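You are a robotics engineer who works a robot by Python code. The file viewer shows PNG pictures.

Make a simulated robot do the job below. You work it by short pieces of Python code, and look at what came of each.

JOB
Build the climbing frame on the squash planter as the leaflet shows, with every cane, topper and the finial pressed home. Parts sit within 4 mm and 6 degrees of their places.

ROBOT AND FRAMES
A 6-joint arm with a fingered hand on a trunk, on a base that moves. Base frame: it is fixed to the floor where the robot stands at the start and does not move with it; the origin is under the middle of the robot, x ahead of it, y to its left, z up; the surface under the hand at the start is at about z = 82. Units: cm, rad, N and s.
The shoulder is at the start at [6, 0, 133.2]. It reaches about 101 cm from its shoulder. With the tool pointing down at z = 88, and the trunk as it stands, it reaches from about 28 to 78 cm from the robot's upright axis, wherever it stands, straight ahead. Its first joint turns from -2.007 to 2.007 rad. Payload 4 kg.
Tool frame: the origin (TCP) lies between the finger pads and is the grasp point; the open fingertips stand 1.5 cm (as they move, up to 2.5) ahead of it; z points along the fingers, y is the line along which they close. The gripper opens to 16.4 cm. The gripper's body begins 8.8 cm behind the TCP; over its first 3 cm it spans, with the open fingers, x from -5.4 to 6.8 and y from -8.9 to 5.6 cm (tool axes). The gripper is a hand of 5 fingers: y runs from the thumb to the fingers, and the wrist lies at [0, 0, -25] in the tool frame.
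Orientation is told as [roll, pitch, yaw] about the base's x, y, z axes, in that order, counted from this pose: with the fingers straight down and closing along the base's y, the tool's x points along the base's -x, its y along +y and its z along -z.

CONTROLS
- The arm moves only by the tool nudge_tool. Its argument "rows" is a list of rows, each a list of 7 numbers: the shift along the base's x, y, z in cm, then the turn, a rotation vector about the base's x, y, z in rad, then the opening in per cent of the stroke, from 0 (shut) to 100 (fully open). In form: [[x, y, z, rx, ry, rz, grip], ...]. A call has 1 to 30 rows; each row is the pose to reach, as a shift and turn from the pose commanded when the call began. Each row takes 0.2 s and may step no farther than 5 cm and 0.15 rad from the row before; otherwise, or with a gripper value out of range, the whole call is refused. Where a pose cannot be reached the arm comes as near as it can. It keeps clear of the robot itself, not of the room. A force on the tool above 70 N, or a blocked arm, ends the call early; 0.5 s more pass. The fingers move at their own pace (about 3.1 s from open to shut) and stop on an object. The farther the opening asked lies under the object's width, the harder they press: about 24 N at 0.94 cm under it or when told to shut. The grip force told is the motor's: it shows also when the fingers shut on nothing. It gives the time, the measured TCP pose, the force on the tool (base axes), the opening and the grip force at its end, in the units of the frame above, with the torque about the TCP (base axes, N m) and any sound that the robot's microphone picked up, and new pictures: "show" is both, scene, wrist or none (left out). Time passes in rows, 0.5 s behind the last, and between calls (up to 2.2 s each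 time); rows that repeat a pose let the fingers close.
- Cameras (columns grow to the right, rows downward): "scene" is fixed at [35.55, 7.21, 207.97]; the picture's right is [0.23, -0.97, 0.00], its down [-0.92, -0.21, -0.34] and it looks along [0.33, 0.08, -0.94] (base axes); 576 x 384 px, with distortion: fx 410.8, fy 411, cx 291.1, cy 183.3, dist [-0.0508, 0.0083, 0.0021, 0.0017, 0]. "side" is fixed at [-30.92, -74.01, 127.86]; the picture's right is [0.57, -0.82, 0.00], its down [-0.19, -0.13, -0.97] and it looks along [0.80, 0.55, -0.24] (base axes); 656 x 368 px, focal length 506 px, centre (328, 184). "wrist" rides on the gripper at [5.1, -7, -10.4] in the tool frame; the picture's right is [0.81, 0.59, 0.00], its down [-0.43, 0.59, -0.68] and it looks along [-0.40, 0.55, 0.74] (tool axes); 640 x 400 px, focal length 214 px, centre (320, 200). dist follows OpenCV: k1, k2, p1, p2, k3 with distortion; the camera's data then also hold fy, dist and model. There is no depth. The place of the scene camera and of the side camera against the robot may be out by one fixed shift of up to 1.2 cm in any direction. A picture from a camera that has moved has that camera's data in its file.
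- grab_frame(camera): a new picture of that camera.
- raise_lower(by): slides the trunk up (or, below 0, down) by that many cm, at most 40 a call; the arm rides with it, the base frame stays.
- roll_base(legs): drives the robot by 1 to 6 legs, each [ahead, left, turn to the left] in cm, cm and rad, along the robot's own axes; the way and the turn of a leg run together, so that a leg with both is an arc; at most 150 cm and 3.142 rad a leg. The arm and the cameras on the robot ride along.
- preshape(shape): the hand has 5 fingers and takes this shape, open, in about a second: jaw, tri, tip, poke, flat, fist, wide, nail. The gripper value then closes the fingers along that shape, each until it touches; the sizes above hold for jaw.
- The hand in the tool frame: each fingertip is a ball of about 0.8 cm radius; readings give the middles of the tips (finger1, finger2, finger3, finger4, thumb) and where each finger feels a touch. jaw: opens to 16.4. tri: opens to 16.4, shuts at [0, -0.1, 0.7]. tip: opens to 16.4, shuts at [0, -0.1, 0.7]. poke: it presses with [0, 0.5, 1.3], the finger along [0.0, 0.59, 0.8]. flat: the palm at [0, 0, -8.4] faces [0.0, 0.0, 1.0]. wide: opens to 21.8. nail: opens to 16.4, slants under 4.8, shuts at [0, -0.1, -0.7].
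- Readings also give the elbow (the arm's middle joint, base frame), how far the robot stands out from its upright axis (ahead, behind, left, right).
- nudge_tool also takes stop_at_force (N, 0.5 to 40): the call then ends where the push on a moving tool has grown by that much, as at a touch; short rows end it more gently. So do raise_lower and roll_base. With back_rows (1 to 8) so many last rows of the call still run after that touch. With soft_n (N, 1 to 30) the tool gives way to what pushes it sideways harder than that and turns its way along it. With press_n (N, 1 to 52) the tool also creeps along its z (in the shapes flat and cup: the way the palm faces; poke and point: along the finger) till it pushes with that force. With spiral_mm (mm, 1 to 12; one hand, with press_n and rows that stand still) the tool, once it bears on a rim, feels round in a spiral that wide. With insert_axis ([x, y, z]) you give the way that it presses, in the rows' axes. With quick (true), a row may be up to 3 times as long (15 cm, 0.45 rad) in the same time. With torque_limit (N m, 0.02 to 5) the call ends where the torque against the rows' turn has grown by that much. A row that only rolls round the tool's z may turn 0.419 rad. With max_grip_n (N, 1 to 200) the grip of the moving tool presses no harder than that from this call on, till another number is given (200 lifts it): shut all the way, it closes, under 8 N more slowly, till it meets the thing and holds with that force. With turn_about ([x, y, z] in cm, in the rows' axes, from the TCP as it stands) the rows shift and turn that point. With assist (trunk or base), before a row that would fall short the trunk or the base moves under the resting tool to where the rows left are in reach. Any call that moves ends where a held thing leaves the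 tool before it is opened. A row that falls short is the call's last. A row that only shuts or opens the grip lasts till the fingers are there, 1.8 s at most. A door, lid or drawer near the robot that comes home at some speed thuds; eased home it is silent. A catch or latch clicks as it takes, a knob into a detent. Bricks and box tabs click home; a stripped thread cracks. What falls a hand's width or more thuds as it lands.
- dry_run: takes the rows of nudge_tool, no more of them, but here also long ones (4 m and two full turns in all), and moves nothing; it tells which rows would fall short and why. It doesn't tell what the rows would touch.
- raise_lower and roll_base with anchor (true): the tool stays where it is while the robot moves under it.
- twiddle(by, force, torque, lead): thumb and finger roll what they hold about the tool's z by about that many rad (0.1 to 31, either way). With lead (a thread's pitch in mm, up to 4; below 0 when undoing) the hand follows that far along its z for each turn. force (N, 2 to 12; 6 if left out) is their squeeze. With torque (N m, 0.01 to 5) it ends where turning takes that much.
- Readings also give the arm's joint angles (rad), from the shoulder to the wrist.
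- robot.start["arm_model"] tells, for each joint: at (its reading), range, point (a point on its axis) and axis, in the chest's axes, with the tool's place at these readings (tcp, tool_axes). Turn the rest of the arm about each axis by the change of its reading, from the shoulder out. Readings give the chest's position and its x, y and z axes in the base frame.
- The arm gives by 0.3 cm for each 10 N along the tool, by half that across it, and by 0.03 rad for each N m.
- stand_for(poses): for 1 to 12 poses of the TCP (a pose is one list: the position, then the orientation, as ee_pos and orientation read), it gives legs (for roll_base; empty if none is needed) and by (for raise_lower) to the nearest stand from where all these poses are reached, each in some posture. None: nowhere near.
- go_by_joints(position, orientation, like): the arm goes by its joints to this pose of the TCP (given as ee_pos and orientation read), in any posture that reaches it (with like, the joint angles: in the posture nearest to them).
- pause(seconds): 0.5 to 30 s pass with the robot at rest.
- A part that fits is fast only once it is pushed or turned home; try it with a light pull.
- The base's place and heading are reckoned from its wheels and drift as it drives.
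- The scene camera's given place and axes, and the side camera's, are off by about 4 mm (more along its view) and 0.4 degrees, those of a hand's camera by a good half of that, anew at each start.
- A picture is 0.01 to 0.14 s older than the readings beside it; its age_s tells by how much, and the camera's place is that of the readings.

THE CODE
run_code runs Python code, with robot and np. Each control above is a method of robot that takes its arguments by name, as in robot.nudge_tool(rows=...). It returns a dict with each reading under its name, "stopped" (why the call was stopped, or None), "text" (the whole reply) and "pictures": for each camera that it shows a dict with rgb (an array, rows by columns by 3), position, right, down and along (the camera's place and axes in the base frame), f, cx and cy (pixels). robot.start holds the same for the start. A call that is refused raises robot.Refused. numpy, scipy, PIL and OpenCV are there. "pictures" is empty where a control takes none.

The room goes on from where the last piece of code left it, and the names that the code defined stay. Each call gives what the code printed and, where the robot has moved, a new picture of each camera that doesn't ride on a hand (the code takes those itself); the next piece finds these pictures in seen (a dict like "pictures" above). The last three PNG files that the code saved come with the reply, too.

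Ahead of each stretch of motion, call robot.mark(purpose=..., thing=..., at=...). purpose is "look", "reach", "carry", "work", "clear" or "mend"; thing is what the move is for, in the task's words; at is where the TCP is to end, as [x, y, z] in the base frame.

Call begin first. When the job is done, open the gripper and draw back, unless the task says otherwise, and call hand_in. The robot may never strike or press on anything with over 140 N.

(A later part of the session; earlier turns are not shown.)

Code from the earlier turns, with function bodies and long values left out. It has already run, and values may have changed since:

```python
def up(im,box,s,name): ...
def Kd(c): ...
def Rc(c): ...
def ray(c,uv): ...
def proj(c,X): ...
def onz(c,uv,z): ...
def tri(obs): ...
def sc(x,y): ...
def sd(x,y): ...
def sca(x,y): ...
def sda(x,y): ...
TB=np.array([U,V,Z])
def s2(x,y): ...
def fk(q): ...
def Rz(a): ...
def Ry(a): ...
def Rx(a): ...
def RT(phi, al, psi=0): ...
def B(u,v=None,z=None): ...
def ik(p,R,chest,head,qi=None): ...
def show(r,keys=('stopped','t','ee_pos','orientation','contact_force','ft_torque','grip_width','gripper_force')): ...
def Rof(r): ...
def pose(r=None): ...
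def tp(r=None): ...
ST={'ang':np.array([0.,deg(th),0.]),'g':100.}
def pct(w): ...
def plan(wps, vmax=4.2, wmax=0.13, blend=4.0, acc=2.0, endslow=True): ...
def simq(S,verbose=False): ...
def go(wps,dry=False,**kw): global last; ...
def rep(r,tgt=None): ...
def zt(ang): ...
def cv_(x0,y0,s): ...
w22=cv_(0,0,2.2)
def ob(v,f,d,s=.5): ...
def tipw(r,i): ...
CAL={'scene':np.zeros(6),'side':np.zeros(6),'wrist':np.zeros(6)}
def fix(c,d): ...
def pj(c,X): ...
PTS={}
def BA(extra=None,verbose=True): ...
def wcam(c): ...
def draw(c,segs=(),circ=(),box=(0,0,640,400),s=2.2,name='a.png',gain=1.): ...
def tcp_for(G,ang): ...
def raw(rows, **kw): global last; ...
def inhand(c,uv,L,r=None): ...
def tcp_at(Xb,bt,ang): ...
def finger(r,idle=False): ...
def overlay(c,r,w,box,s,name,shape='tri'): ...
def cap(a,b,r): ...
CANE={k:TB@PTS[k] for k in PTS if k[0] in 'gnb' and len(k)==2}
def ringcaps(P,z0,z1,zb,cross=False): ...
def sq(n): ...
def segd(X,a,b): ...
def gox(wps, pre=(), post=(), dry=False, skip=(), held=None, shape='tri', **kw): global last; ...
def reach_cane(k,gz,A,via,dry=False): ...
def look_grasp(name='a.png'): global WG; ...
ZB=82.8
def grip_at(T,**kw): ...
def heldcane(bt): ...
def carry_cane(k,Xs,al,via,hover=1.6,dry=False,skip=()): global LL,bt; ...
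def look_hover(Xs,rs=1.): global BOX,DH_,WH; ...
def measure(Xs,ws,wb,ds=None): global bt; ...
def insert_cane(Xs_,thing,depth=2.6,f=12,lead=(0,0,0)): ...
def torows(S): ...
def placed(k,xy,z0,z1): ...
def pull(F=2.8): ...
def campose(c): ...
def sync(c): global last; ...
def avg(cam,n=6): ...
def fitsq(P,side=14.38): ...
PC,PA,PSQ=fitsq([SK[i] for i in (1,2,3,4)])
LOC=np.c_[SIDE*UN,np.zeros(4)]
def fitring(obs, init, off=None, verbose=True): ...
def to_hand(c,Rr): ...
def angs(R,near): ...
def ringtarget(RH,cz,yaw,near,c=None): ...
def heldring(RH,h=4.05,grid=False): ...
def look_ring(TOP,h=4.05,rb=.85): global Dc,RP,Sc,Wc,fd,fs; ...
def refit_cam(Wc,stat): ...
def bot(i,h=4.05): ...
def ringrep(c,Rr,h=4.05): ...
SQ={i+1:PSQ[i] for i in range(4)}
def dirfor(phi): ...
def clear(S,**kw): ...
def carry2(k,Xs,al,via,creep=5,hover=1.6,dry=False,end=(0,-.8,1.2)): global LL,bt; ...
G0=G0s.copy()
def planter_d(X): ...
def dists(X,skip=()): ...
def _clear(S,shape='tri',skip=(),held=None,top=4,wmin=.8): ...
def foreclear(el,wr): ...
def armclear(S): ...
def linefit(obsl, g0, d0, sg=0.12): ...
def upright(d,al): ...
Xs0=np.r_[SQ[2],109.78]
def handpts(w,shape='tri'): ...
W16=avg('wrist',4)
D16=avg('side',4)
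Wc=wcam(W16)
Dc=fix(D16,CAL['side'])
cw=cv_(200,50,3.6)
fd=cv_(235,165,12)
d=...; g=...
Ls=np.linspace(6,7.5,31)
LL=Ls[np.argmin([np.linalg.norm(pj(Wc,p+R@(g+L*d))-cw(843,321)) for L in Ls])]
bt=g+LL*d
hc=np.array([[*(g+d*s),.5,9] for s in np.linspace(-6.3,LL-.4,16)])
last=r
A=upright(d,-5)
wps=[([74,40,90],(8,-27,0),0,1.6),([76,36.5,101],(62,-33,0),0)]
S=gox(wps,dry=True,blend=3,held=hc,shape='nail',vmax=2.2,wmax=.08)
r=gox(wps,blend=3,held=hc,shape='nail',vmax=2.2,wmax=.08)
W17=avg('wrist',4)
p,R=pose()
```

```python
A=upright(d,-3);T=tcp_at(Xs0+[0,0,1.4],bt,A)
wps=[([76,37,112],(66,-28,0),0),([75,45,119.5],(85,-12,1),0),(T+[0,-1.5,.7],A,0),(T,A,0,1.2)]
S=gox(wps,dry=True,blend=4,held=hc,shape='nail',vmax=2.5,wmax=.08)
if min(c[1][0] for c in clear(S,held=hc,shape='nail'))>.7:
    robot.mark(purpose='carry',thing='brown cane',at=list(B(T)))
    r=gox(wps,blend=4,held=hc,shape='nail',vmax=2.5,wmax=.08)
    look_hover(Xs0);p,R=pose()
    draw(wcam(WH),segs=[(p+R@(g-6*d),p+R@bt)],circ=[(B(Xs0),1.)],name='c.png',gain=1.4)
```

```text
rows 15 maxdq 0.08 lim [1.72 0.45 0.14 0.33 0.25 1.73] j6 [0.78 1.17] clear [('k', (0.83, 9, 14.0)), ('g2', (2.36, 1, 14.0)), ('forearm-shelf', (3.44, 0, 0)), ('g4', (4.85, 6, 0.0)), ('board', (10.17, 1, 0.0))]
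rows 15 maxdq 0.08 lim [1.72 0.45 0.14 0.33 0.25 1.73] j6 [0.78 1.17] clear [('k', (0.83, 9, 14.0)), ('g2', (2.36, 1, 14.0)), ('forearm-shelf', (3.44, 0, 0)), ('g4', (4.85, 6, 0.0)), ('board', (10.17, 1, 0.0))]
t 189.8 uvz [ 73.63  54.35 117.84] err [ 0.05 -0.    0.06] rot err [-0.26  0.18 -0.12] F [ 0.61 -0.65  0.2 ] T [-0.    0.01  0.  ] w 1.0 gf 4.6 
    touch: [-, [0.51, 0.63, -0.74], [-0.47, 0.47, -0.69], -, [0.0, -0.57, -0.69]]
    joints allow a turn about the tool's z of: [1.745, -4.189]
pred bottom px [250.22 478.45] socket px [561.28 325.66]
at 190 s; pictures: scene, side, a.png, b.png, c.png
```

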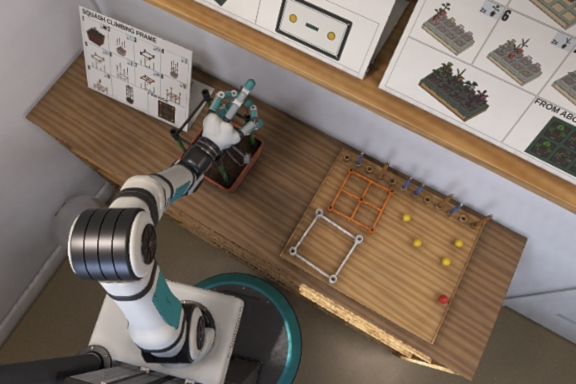

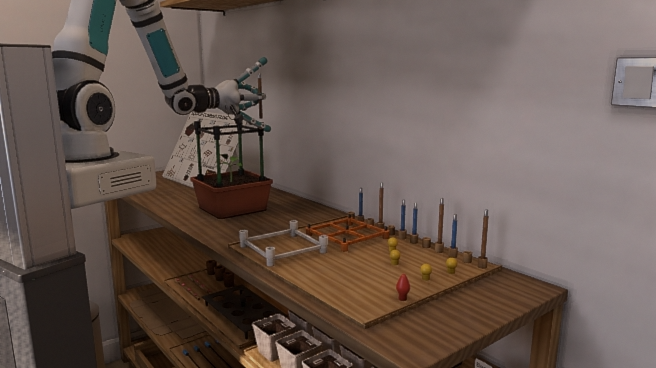

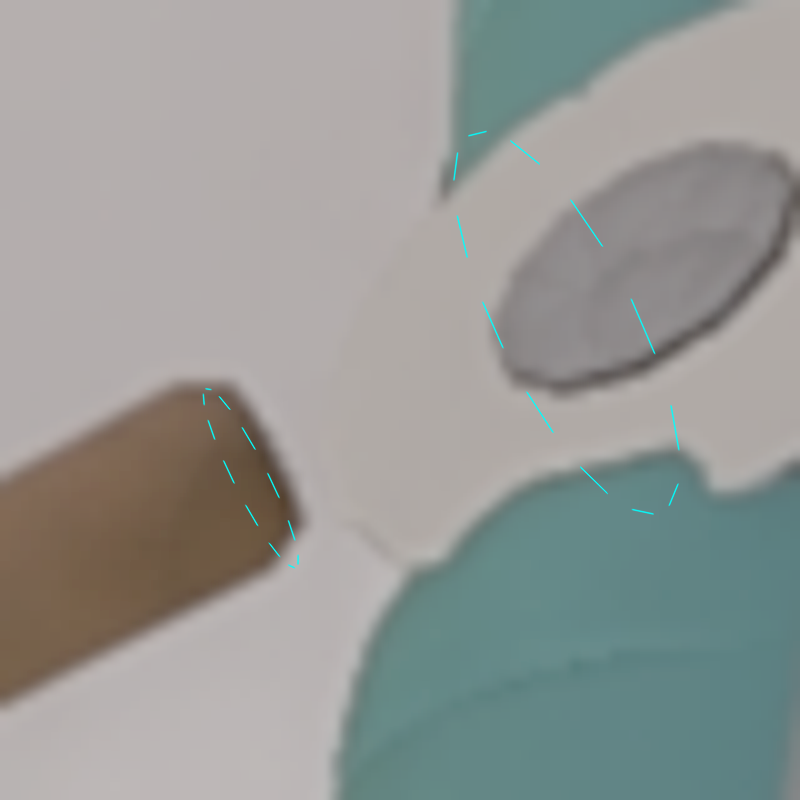

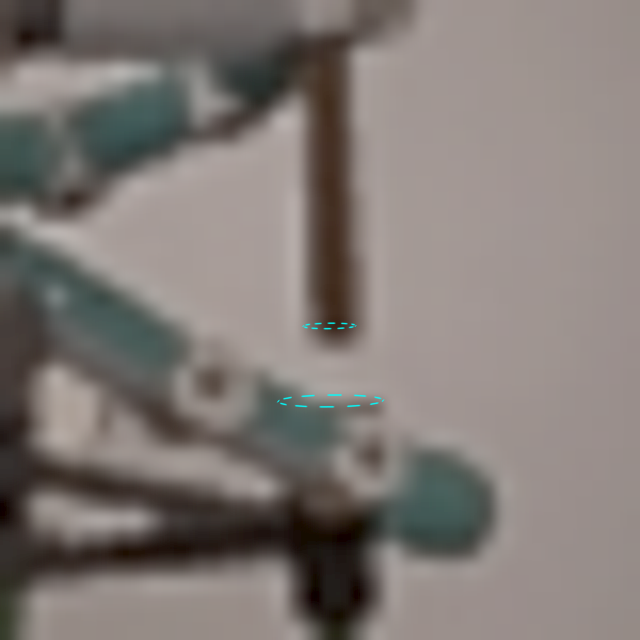

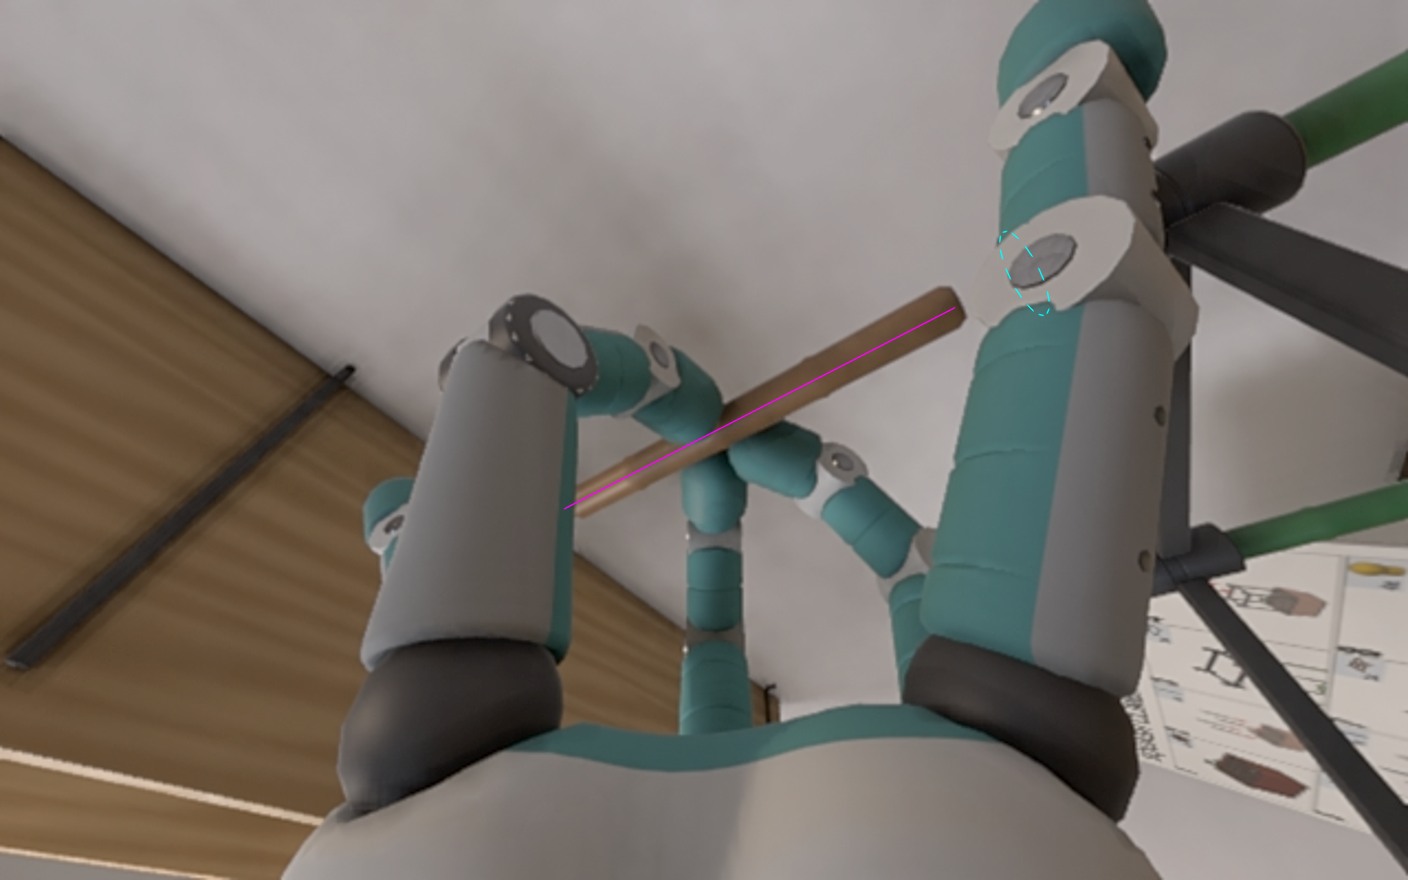

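```python
Wc=wcam(WH);p,R=pose()
draw(Wc,segs=[(B(*SQ[2],100),B(*SQ[2],119)),(B(*SQ[1],100),B(*SQ[1],110))],circ=[(B(*SQ[2],105.8),.85),(B(*SQ[1],105.8),.85)],box=(380,0,640,280),s=4.5,name='a.png',gain=1.4)
for q in [(352,370),(15,665)]: print('bracket',TB@onz(Wc,w22(*q),147.2))
print('edge',TB@onz(Wc,w22(0,850),147.5),TB@onz(Wc,w22(240,878),147.5),'strip',TB@onz(Wc,w22(0,752),147.5),'back',TB@onz(Wc,w22(0,135),147.5))
```

```text
bracket [ 93.42  47.43 147.2 ]
bracket [ 70.8   47.37 147.2 ]
edge [ 65.67  51.44 147.5 ] [ 65.84  59.52 147.5 ] strip [ 68.25  49.19 147.5 ] back [ 92.09  28.43 147.5 ]
at 190 s; pictures: a.png
```

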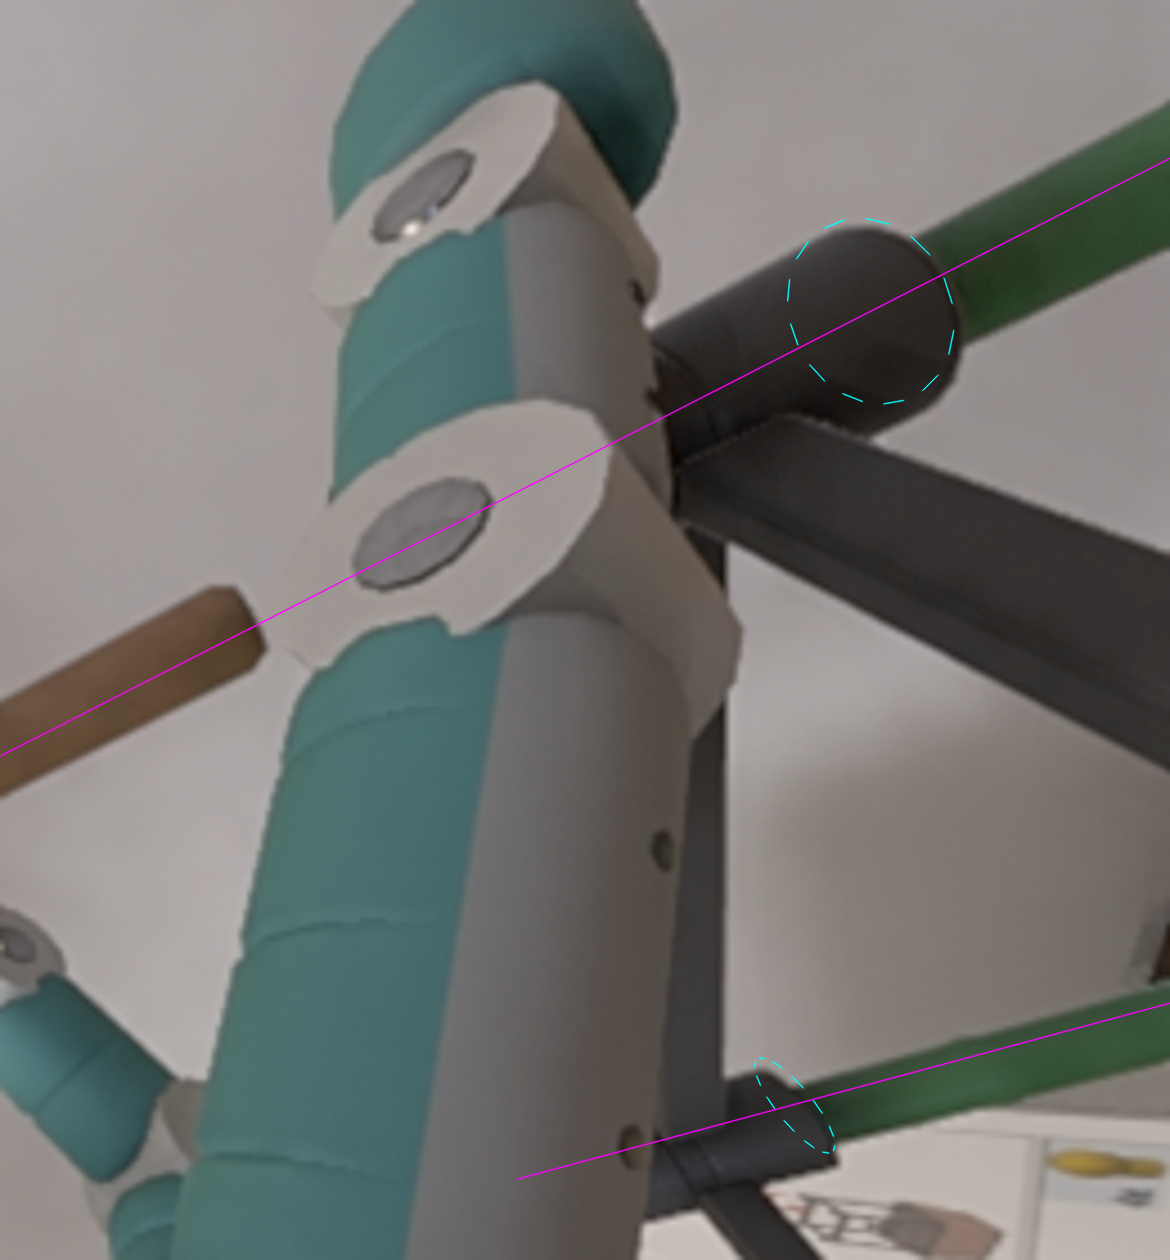

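```python
z0=tp()[2]
robot.mark(purpose='work',thing='brown cane',at=list(B(tp()-[0,0,2.8])))
r=raw([[.03,.22,-.3,0]]+[[.03,.22,-.3-.3*i,0] for i in range(1,11)],stop_at_force=3)
print('sank',z0-tp()[2],r['fingertips'])
look_hover(Xs0);p,R=pose()
draw(wcam(WH),segs=[(p+R@(g-6*d),p+R@bt)],circ=[(B(Xs0),1.)],name='c.png',gain=1.4)
```

```text
t 192.8 uvz [ 73.55  54.59 114.55]  rot err [-0.21  0.14 -0.24] F [-0.27  0.55  2.1 ] T [ 0.   -0.01  0.  ] w 1.0 gf 5.0 STOP:stopped in row 11: the force on the tool changed by as much as was asked; the commanded pose now lies on the row's line, as far along as the tool got
    touch: [-, [0.49, 0.61, -0.68], [-0.65, 0.44, -0.65], -, [-0.03, -0.69, -0.68]]
    joints allow a turn about the tool's z of: [1.571, -4.189]
    stopped in row 11: the force on the tool changed by as much as was asked; the commanded pose now lies on the row's line, as far along as the tool got
sank 3.257253627299619 [[9.5, -3.09, 0.29], [0.68, 1.03, -0.86], [-0.71, 0.96, -0.84], [-10.12, -3.31, -0.2], [0.01, -1.2, -0.81]]
pred bottom px [600.22 328.45] socket px [227.51 474.3 ]
at 193 s; pictures: scene, side, a.png, b.png, c.png
```

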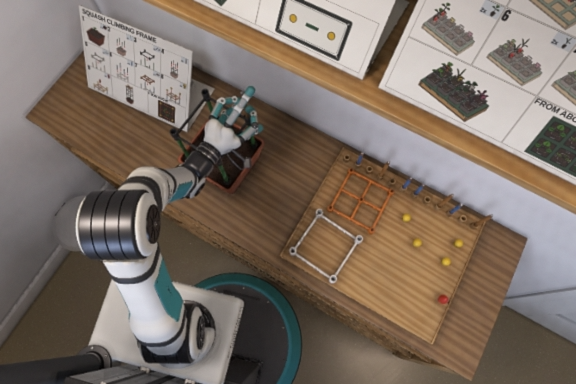

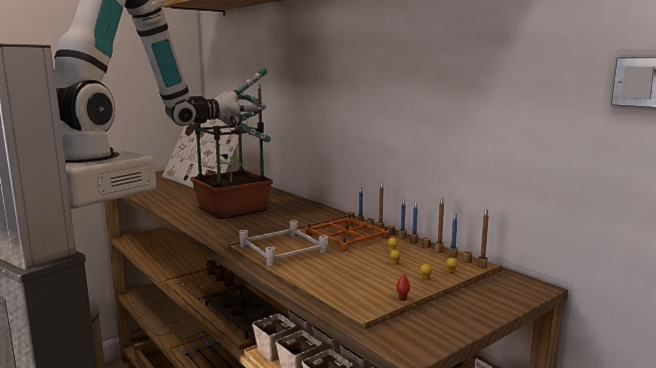

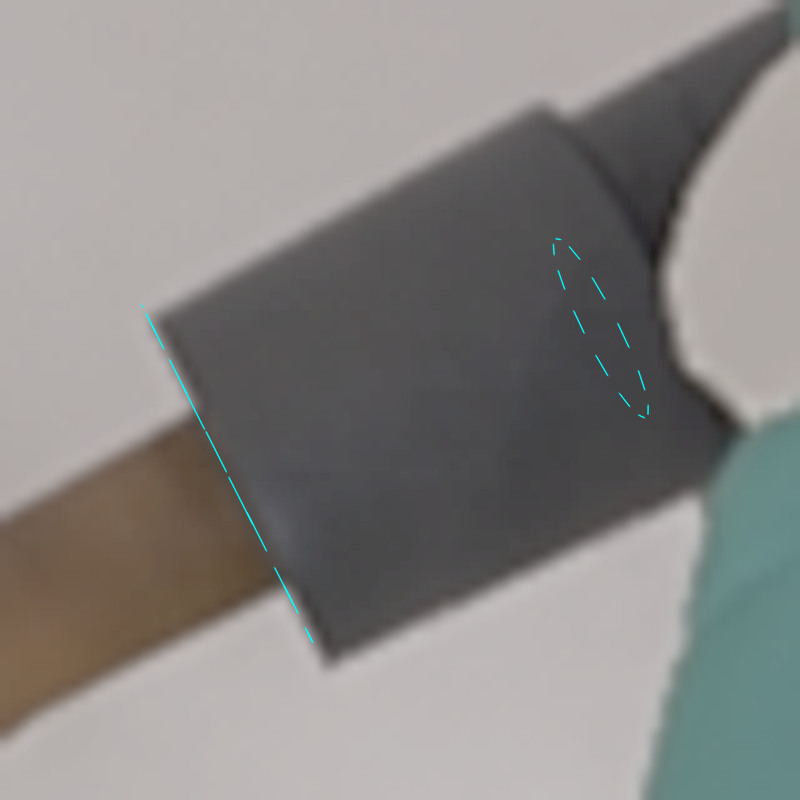

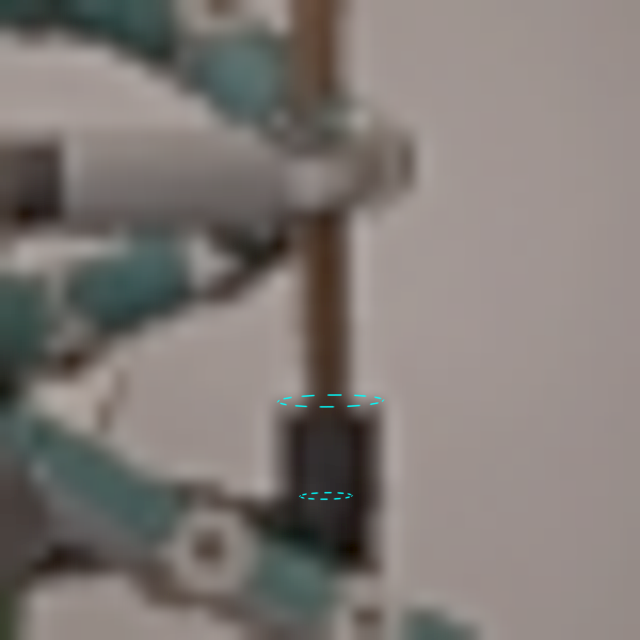

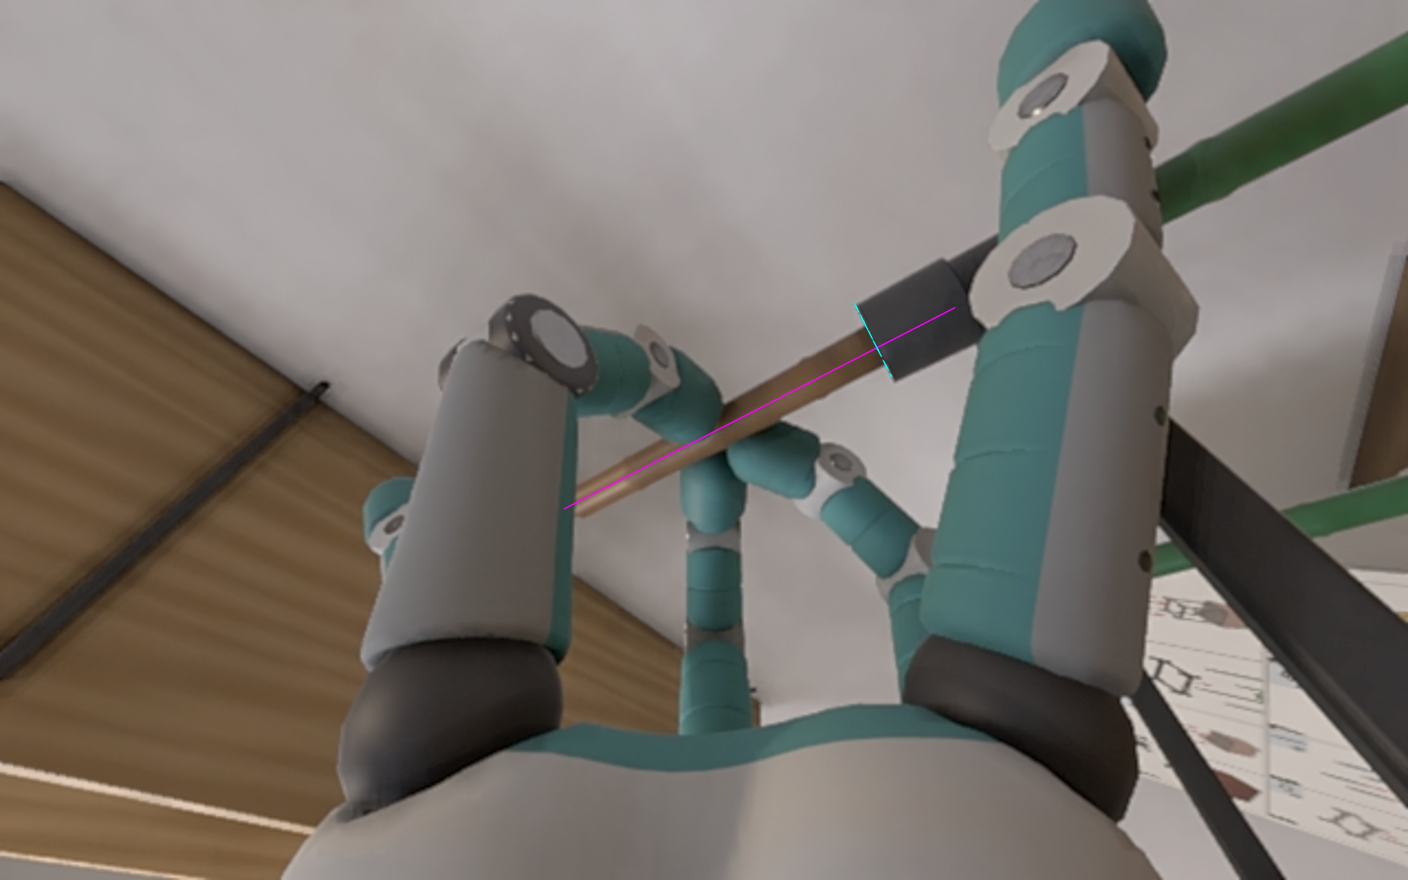

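```python
r=raw([[0,0,0,0],[0,0,-.2,0],[0,0,-.4,0],[0,0,-.6,0]],max_grip_n=12,stop_at_force=10);print(r['fingertips'])
```

```text
t 193.9 uvz [ 73.53  54.67 114.4 ]  rot err [-0.16 -0.07 -0.23] F [-0.64 -1.34 10.1 ] T [-0.05  0.09  0.  ] w 0.94 gf 12.4 
    touch: [-, [0.25, 0.64, -0.68], [-0.53, 0.51, -0.7], -, [-0.02, -0.54, -0.7]]
    joints allow a turn about the tool's z of: [1.571, -4.189]
    heard: snap
[[9.03, -2.91, 0.47], [0.54, 0.98, -0.94], [-0.87, 0.91, -0.76], [-9.42, -3.13, 0.25], [0.04, -1.06, -0.92]]
at 194 s; pictures: scene, side
```

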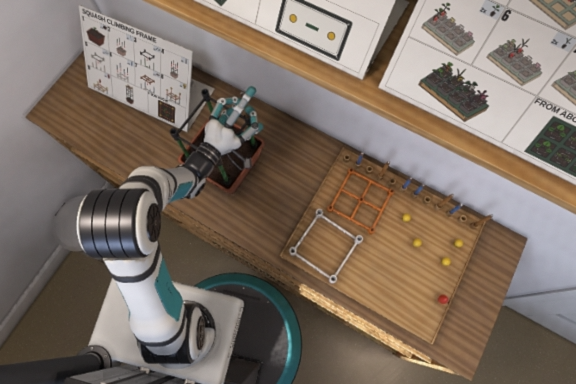

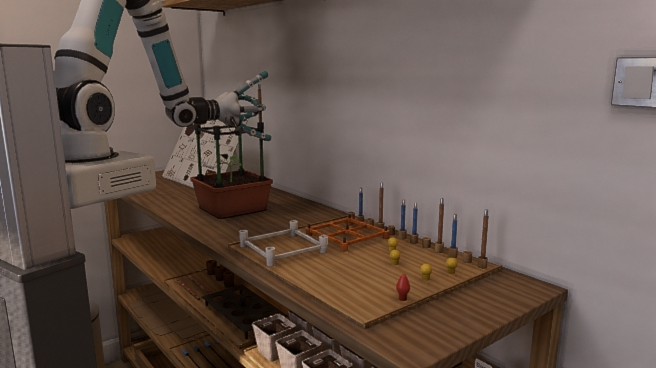

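```python
placed('n1',SQ[2],108,121.2)
p=tp();OP=pct(3)
wps=[(p+[-3.2,-.3,.6],None,OP,1.5),(p+[-3,-6,4],(80,-12,0),OP),([72,38,117],(48,-35,0),OP)]
S=gox(wps,pre=[OP],dry=True,blend=2.5,shape='nail');print(simq(S)[1][::3])
```

```text
rows 12 maxdq 0.21 lim [1.68 0.29 0.07 0.35 0.16 1.68] j6 [0.68 1.25] clear [('k', (0.11, 6, 0.7)), ('n1', (1.33, 2, 0.0)), ('g4', (2.74, 6, 1.0)), ('g2', (2.8, 1, 0.0)), ('forearm-shelf', (7.67, 0, 0))]
[[-0.24  0.35  0.    2.39 -2.52  1.24  1.32]
 [-0.26  0.17  0.    2.49 -2.38  1.12  1.23]
 [-0.16 -0.01  0.    2.4  -1.91  0.78  0.81]
 [-0.02 -0.01  0.    2.23 -1.31  0.68  0.28]]
at 194 s; pictures: none, as the robot has not moved
```

```python
wps=[(p+[-2.4,-.5,3.2],None,OP,1.5),(p+[-2.5,-7,5],(80,-12,0),OP),([72,38,116],(45,-38,0),OP)]
S=gox(wps,pre=[OP],dry=True,blend=2,shape='nail')
assert min(c[1][0] for c in clear(S,shape='nail'))>.5
robot.mark(purpose='clear',thing='brown cane',at=list(B(72,38,116)))
r=gox(wps,pre=[OP],blend=2,shape='nail')
xy=np.array(last['robot x, y, heading']);dd=B(10.8,24.5,0)[:2]-xy[:2]
robot.mark(purpose='reach',thing='brown cane',at=list(pose()[0]+np.r_[dd,7]))
r=robot.roll_base(legs=[[float(dd[0]),float(dd[1]),0]]);last=r;rep(r)
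r=robot.preshape(shape='tri');last=r;ST['g']=100.;rep(r);print(r['robot x, y, heading'],r['chest position'],r['joint angles'])
W18=avg('wrist',4);D18=avg('side',6)
draw(wcam(W18),circ=[(B(CANE[k]),.4) for k in ('b1','n2','b2','b3','n3','b4','n4')]+[(PTS[k],.3) for k in('o1','o2','o3','o4')],name='a.png',gain=1.3)
draw(fix(D18,CAL['side']),segs=[(B(*SQ[2],109.8),B(*SQ[2],121.2))],box=(180,70,290,160),s=10,name='c.png',gain=1.5)
```

```text
rows 13 maxdq 0.21 lim [1.7  0.3  0.08 0.35 0.17 1.69] j6 [0.7  1.24] clear [('n1', (1.04, 2, 0.0)), ('k', (1.13, 1, 0.0)), ('g2', (2.62, 1, 0.0)), ('g4', (3.72, 6, 0.0)), ('forearm-shelf', (7.6, 0, 0))]
rows 13 maxdq 0.21 lim [1.7  0.3  0.08 0.35 0.17 1.69] j6 [0.7  1.24] clear [('n1', (1.04, 2, 0.0)), ('k', (1.13, 1, 0.0)), ('g2', (2.62, 1, 0.0)), ('g4', (3.72, 6, 0.0)), ('forearm-shelf', (7.6, 0, 0))]
t 199.1 uvz [ 72.03  37.88 115.96] err [ 0.03 -0.12 -0.04] rot err [ 0.46 -0.32 -0.06] F [0.07 0.12 0.4 ] T [-0.03  0.01  0.01] w 3.01 gf 0.1 
    joints allow a turn about the tool's z of: [2.793, -2.967]
t 200.8 uvz [ 69.68  26.06 116.13]  rot err [ 0.23 -0.19 -0.08] F [0.04 0.22 0.3 ] T [ 0.02  0.01 -0.01] w 3.01 gf 0.1 
t 201.7 uvz [ 69.68  26.08 116.13]  rot err [ 0.09 -0.28  0.04] F [-0.84  0.37  0.9 ] T [-0.02  0.04 -0.02] w 15.59 gf 0.0 
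[17.06, 20.14, 0.001] [17.08, 20.6, 118.27] [0.031, 0.038, 0.0, 2.131, -1.025, 0.716, 0.075]
at 202 s; pictures: scene, side, a.png, c.png
```

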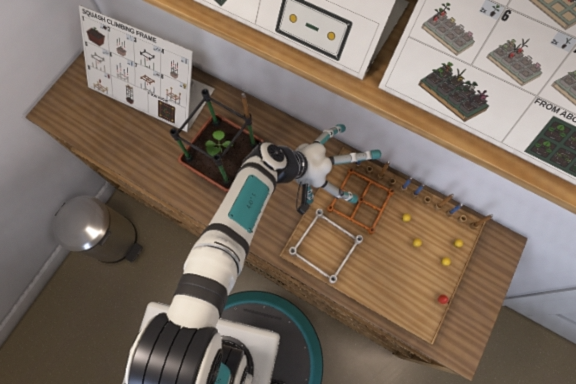

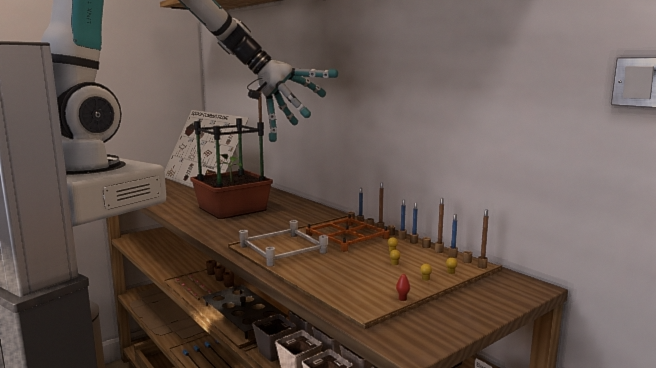

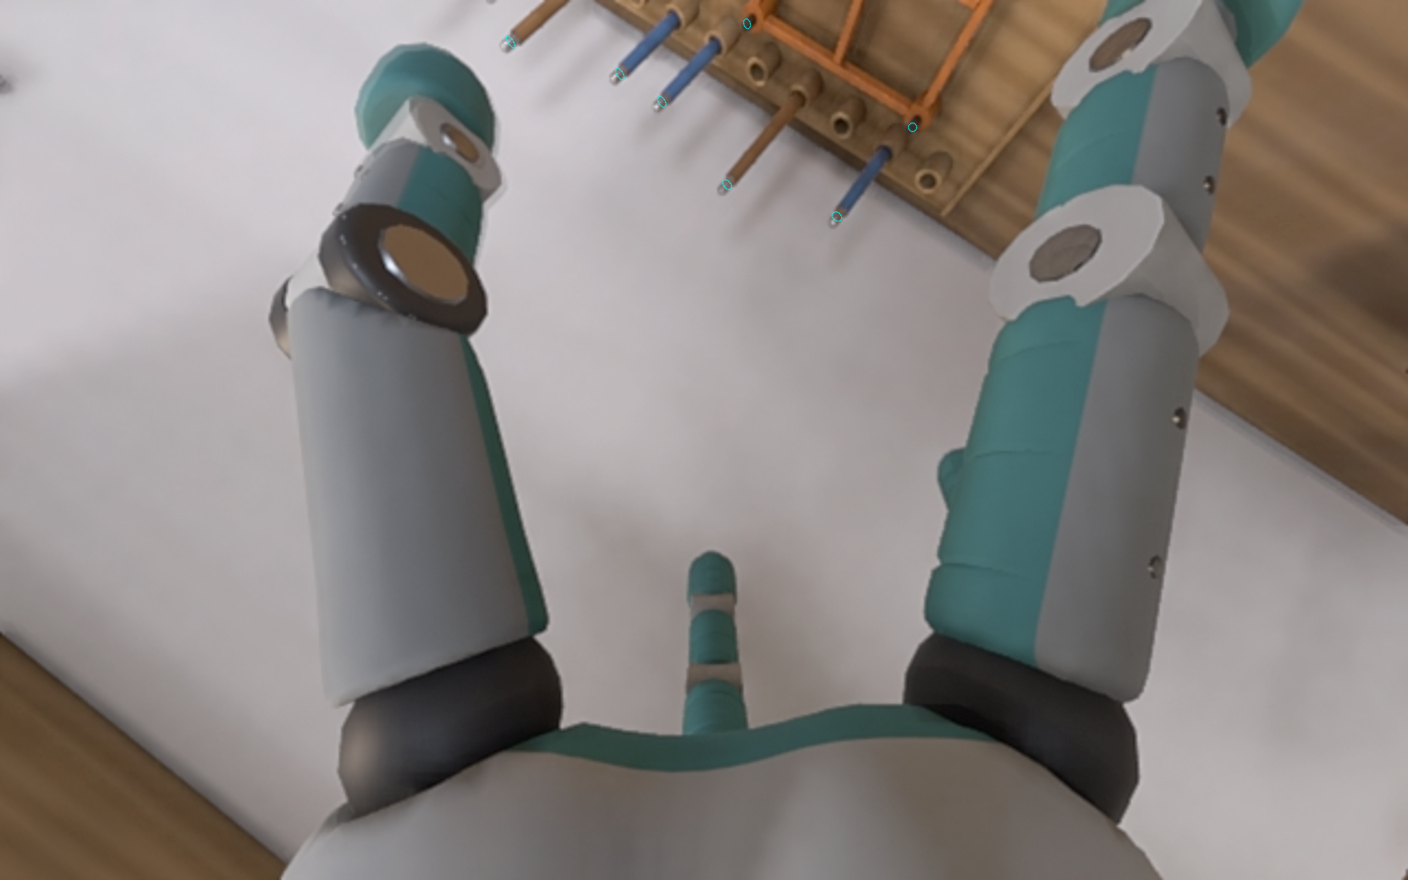

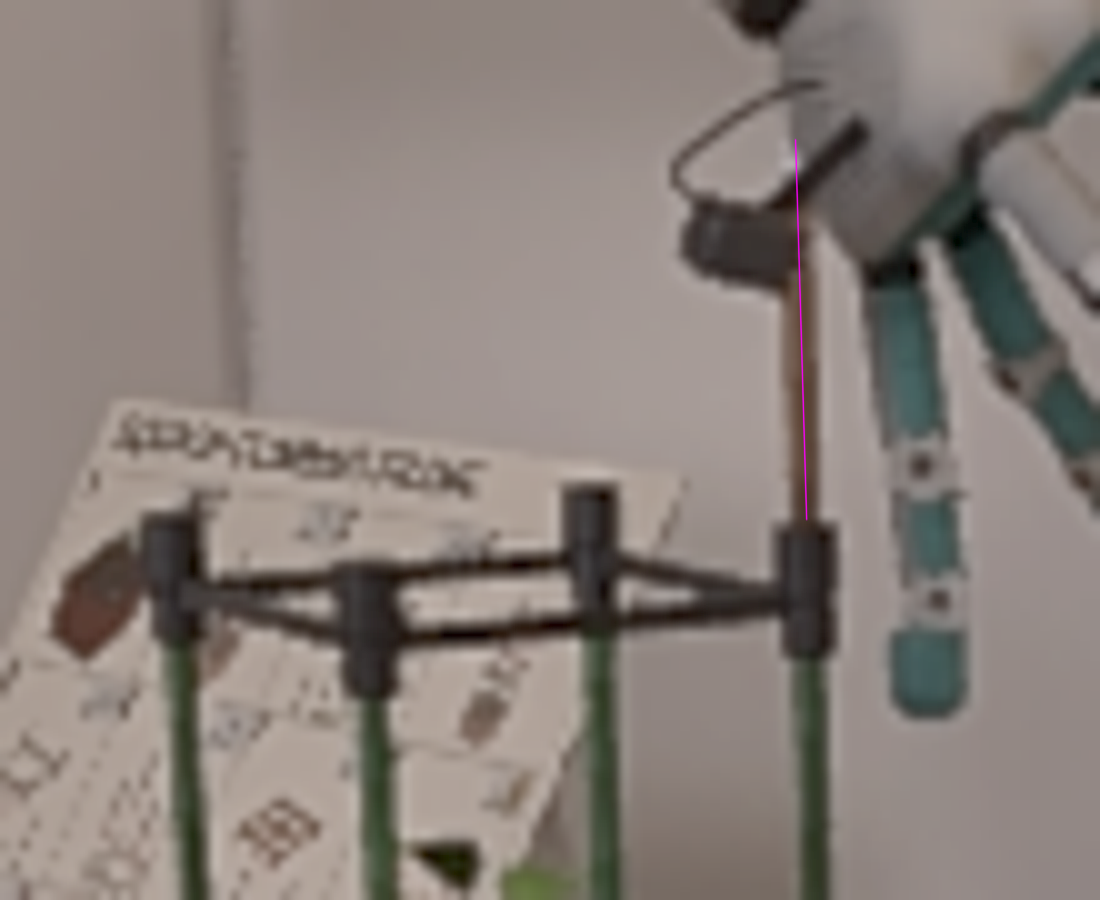

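```python
import inspect
print(CANE);print(SQ);print(PSQ);print(G0,ZB,LOC)
from PIL import Image
S0=avg('scene',4);D0=avg('side',4);W0=avg('wrist',4)
for nm,c in (('a.png',S0),('b.png',D0),('c.png',W0)):
    im=Image.fromarray(np.clip(c['rgb'],0,255).astype(np.uint8));im.resize((im.width*2,im.height*2),Image.LANCZOS).save(nm)
```

```text
{'b1': array([86.67, 23.32, 92.39]), 'b2': array([86.57,  7.01, 92.39]), 'b3': array([86.52,  2.97, 92.39]), 'b4': array([86.45, -9.34, 92.39]), 'g1': array([86.68, 27.49, 98.37]), 'g2': array([86.6 , 11.14, 98.38]), 'g3': array([86.51, -1.11, 98.38]), 'g4': array([ 86.4 , -13.47,  98.38]), 'n1': array([86.57, 19.32, 95.41]), 'n2': array([86.59, 15.21, 95.4 ]), 'n3': array([86.49, -5.22, 95.41]), 'n4': array([ 86.17, -17.65,  95.41])}
{1: array([73.85, 68.74]), 2: array([73.2 , 54.37]), 3: array([58.83, 55.02]), 4: array([59.48, 69.39])}
[[73.85 68.74]
 [73.2  54.37]
 [58.83 55.02]
 [59.48 69.39]]
[ 0.   -0.05  0.62] 82.8 [[ 7.19  7.19  0.  ]
 [ 7.19 -7.19  0.  ]
 [-7.19 -7.19  0.  ]
 [-7.19  7.19  0.  ]]
at 202 s; pictures: a.png, b.png, c.png
```

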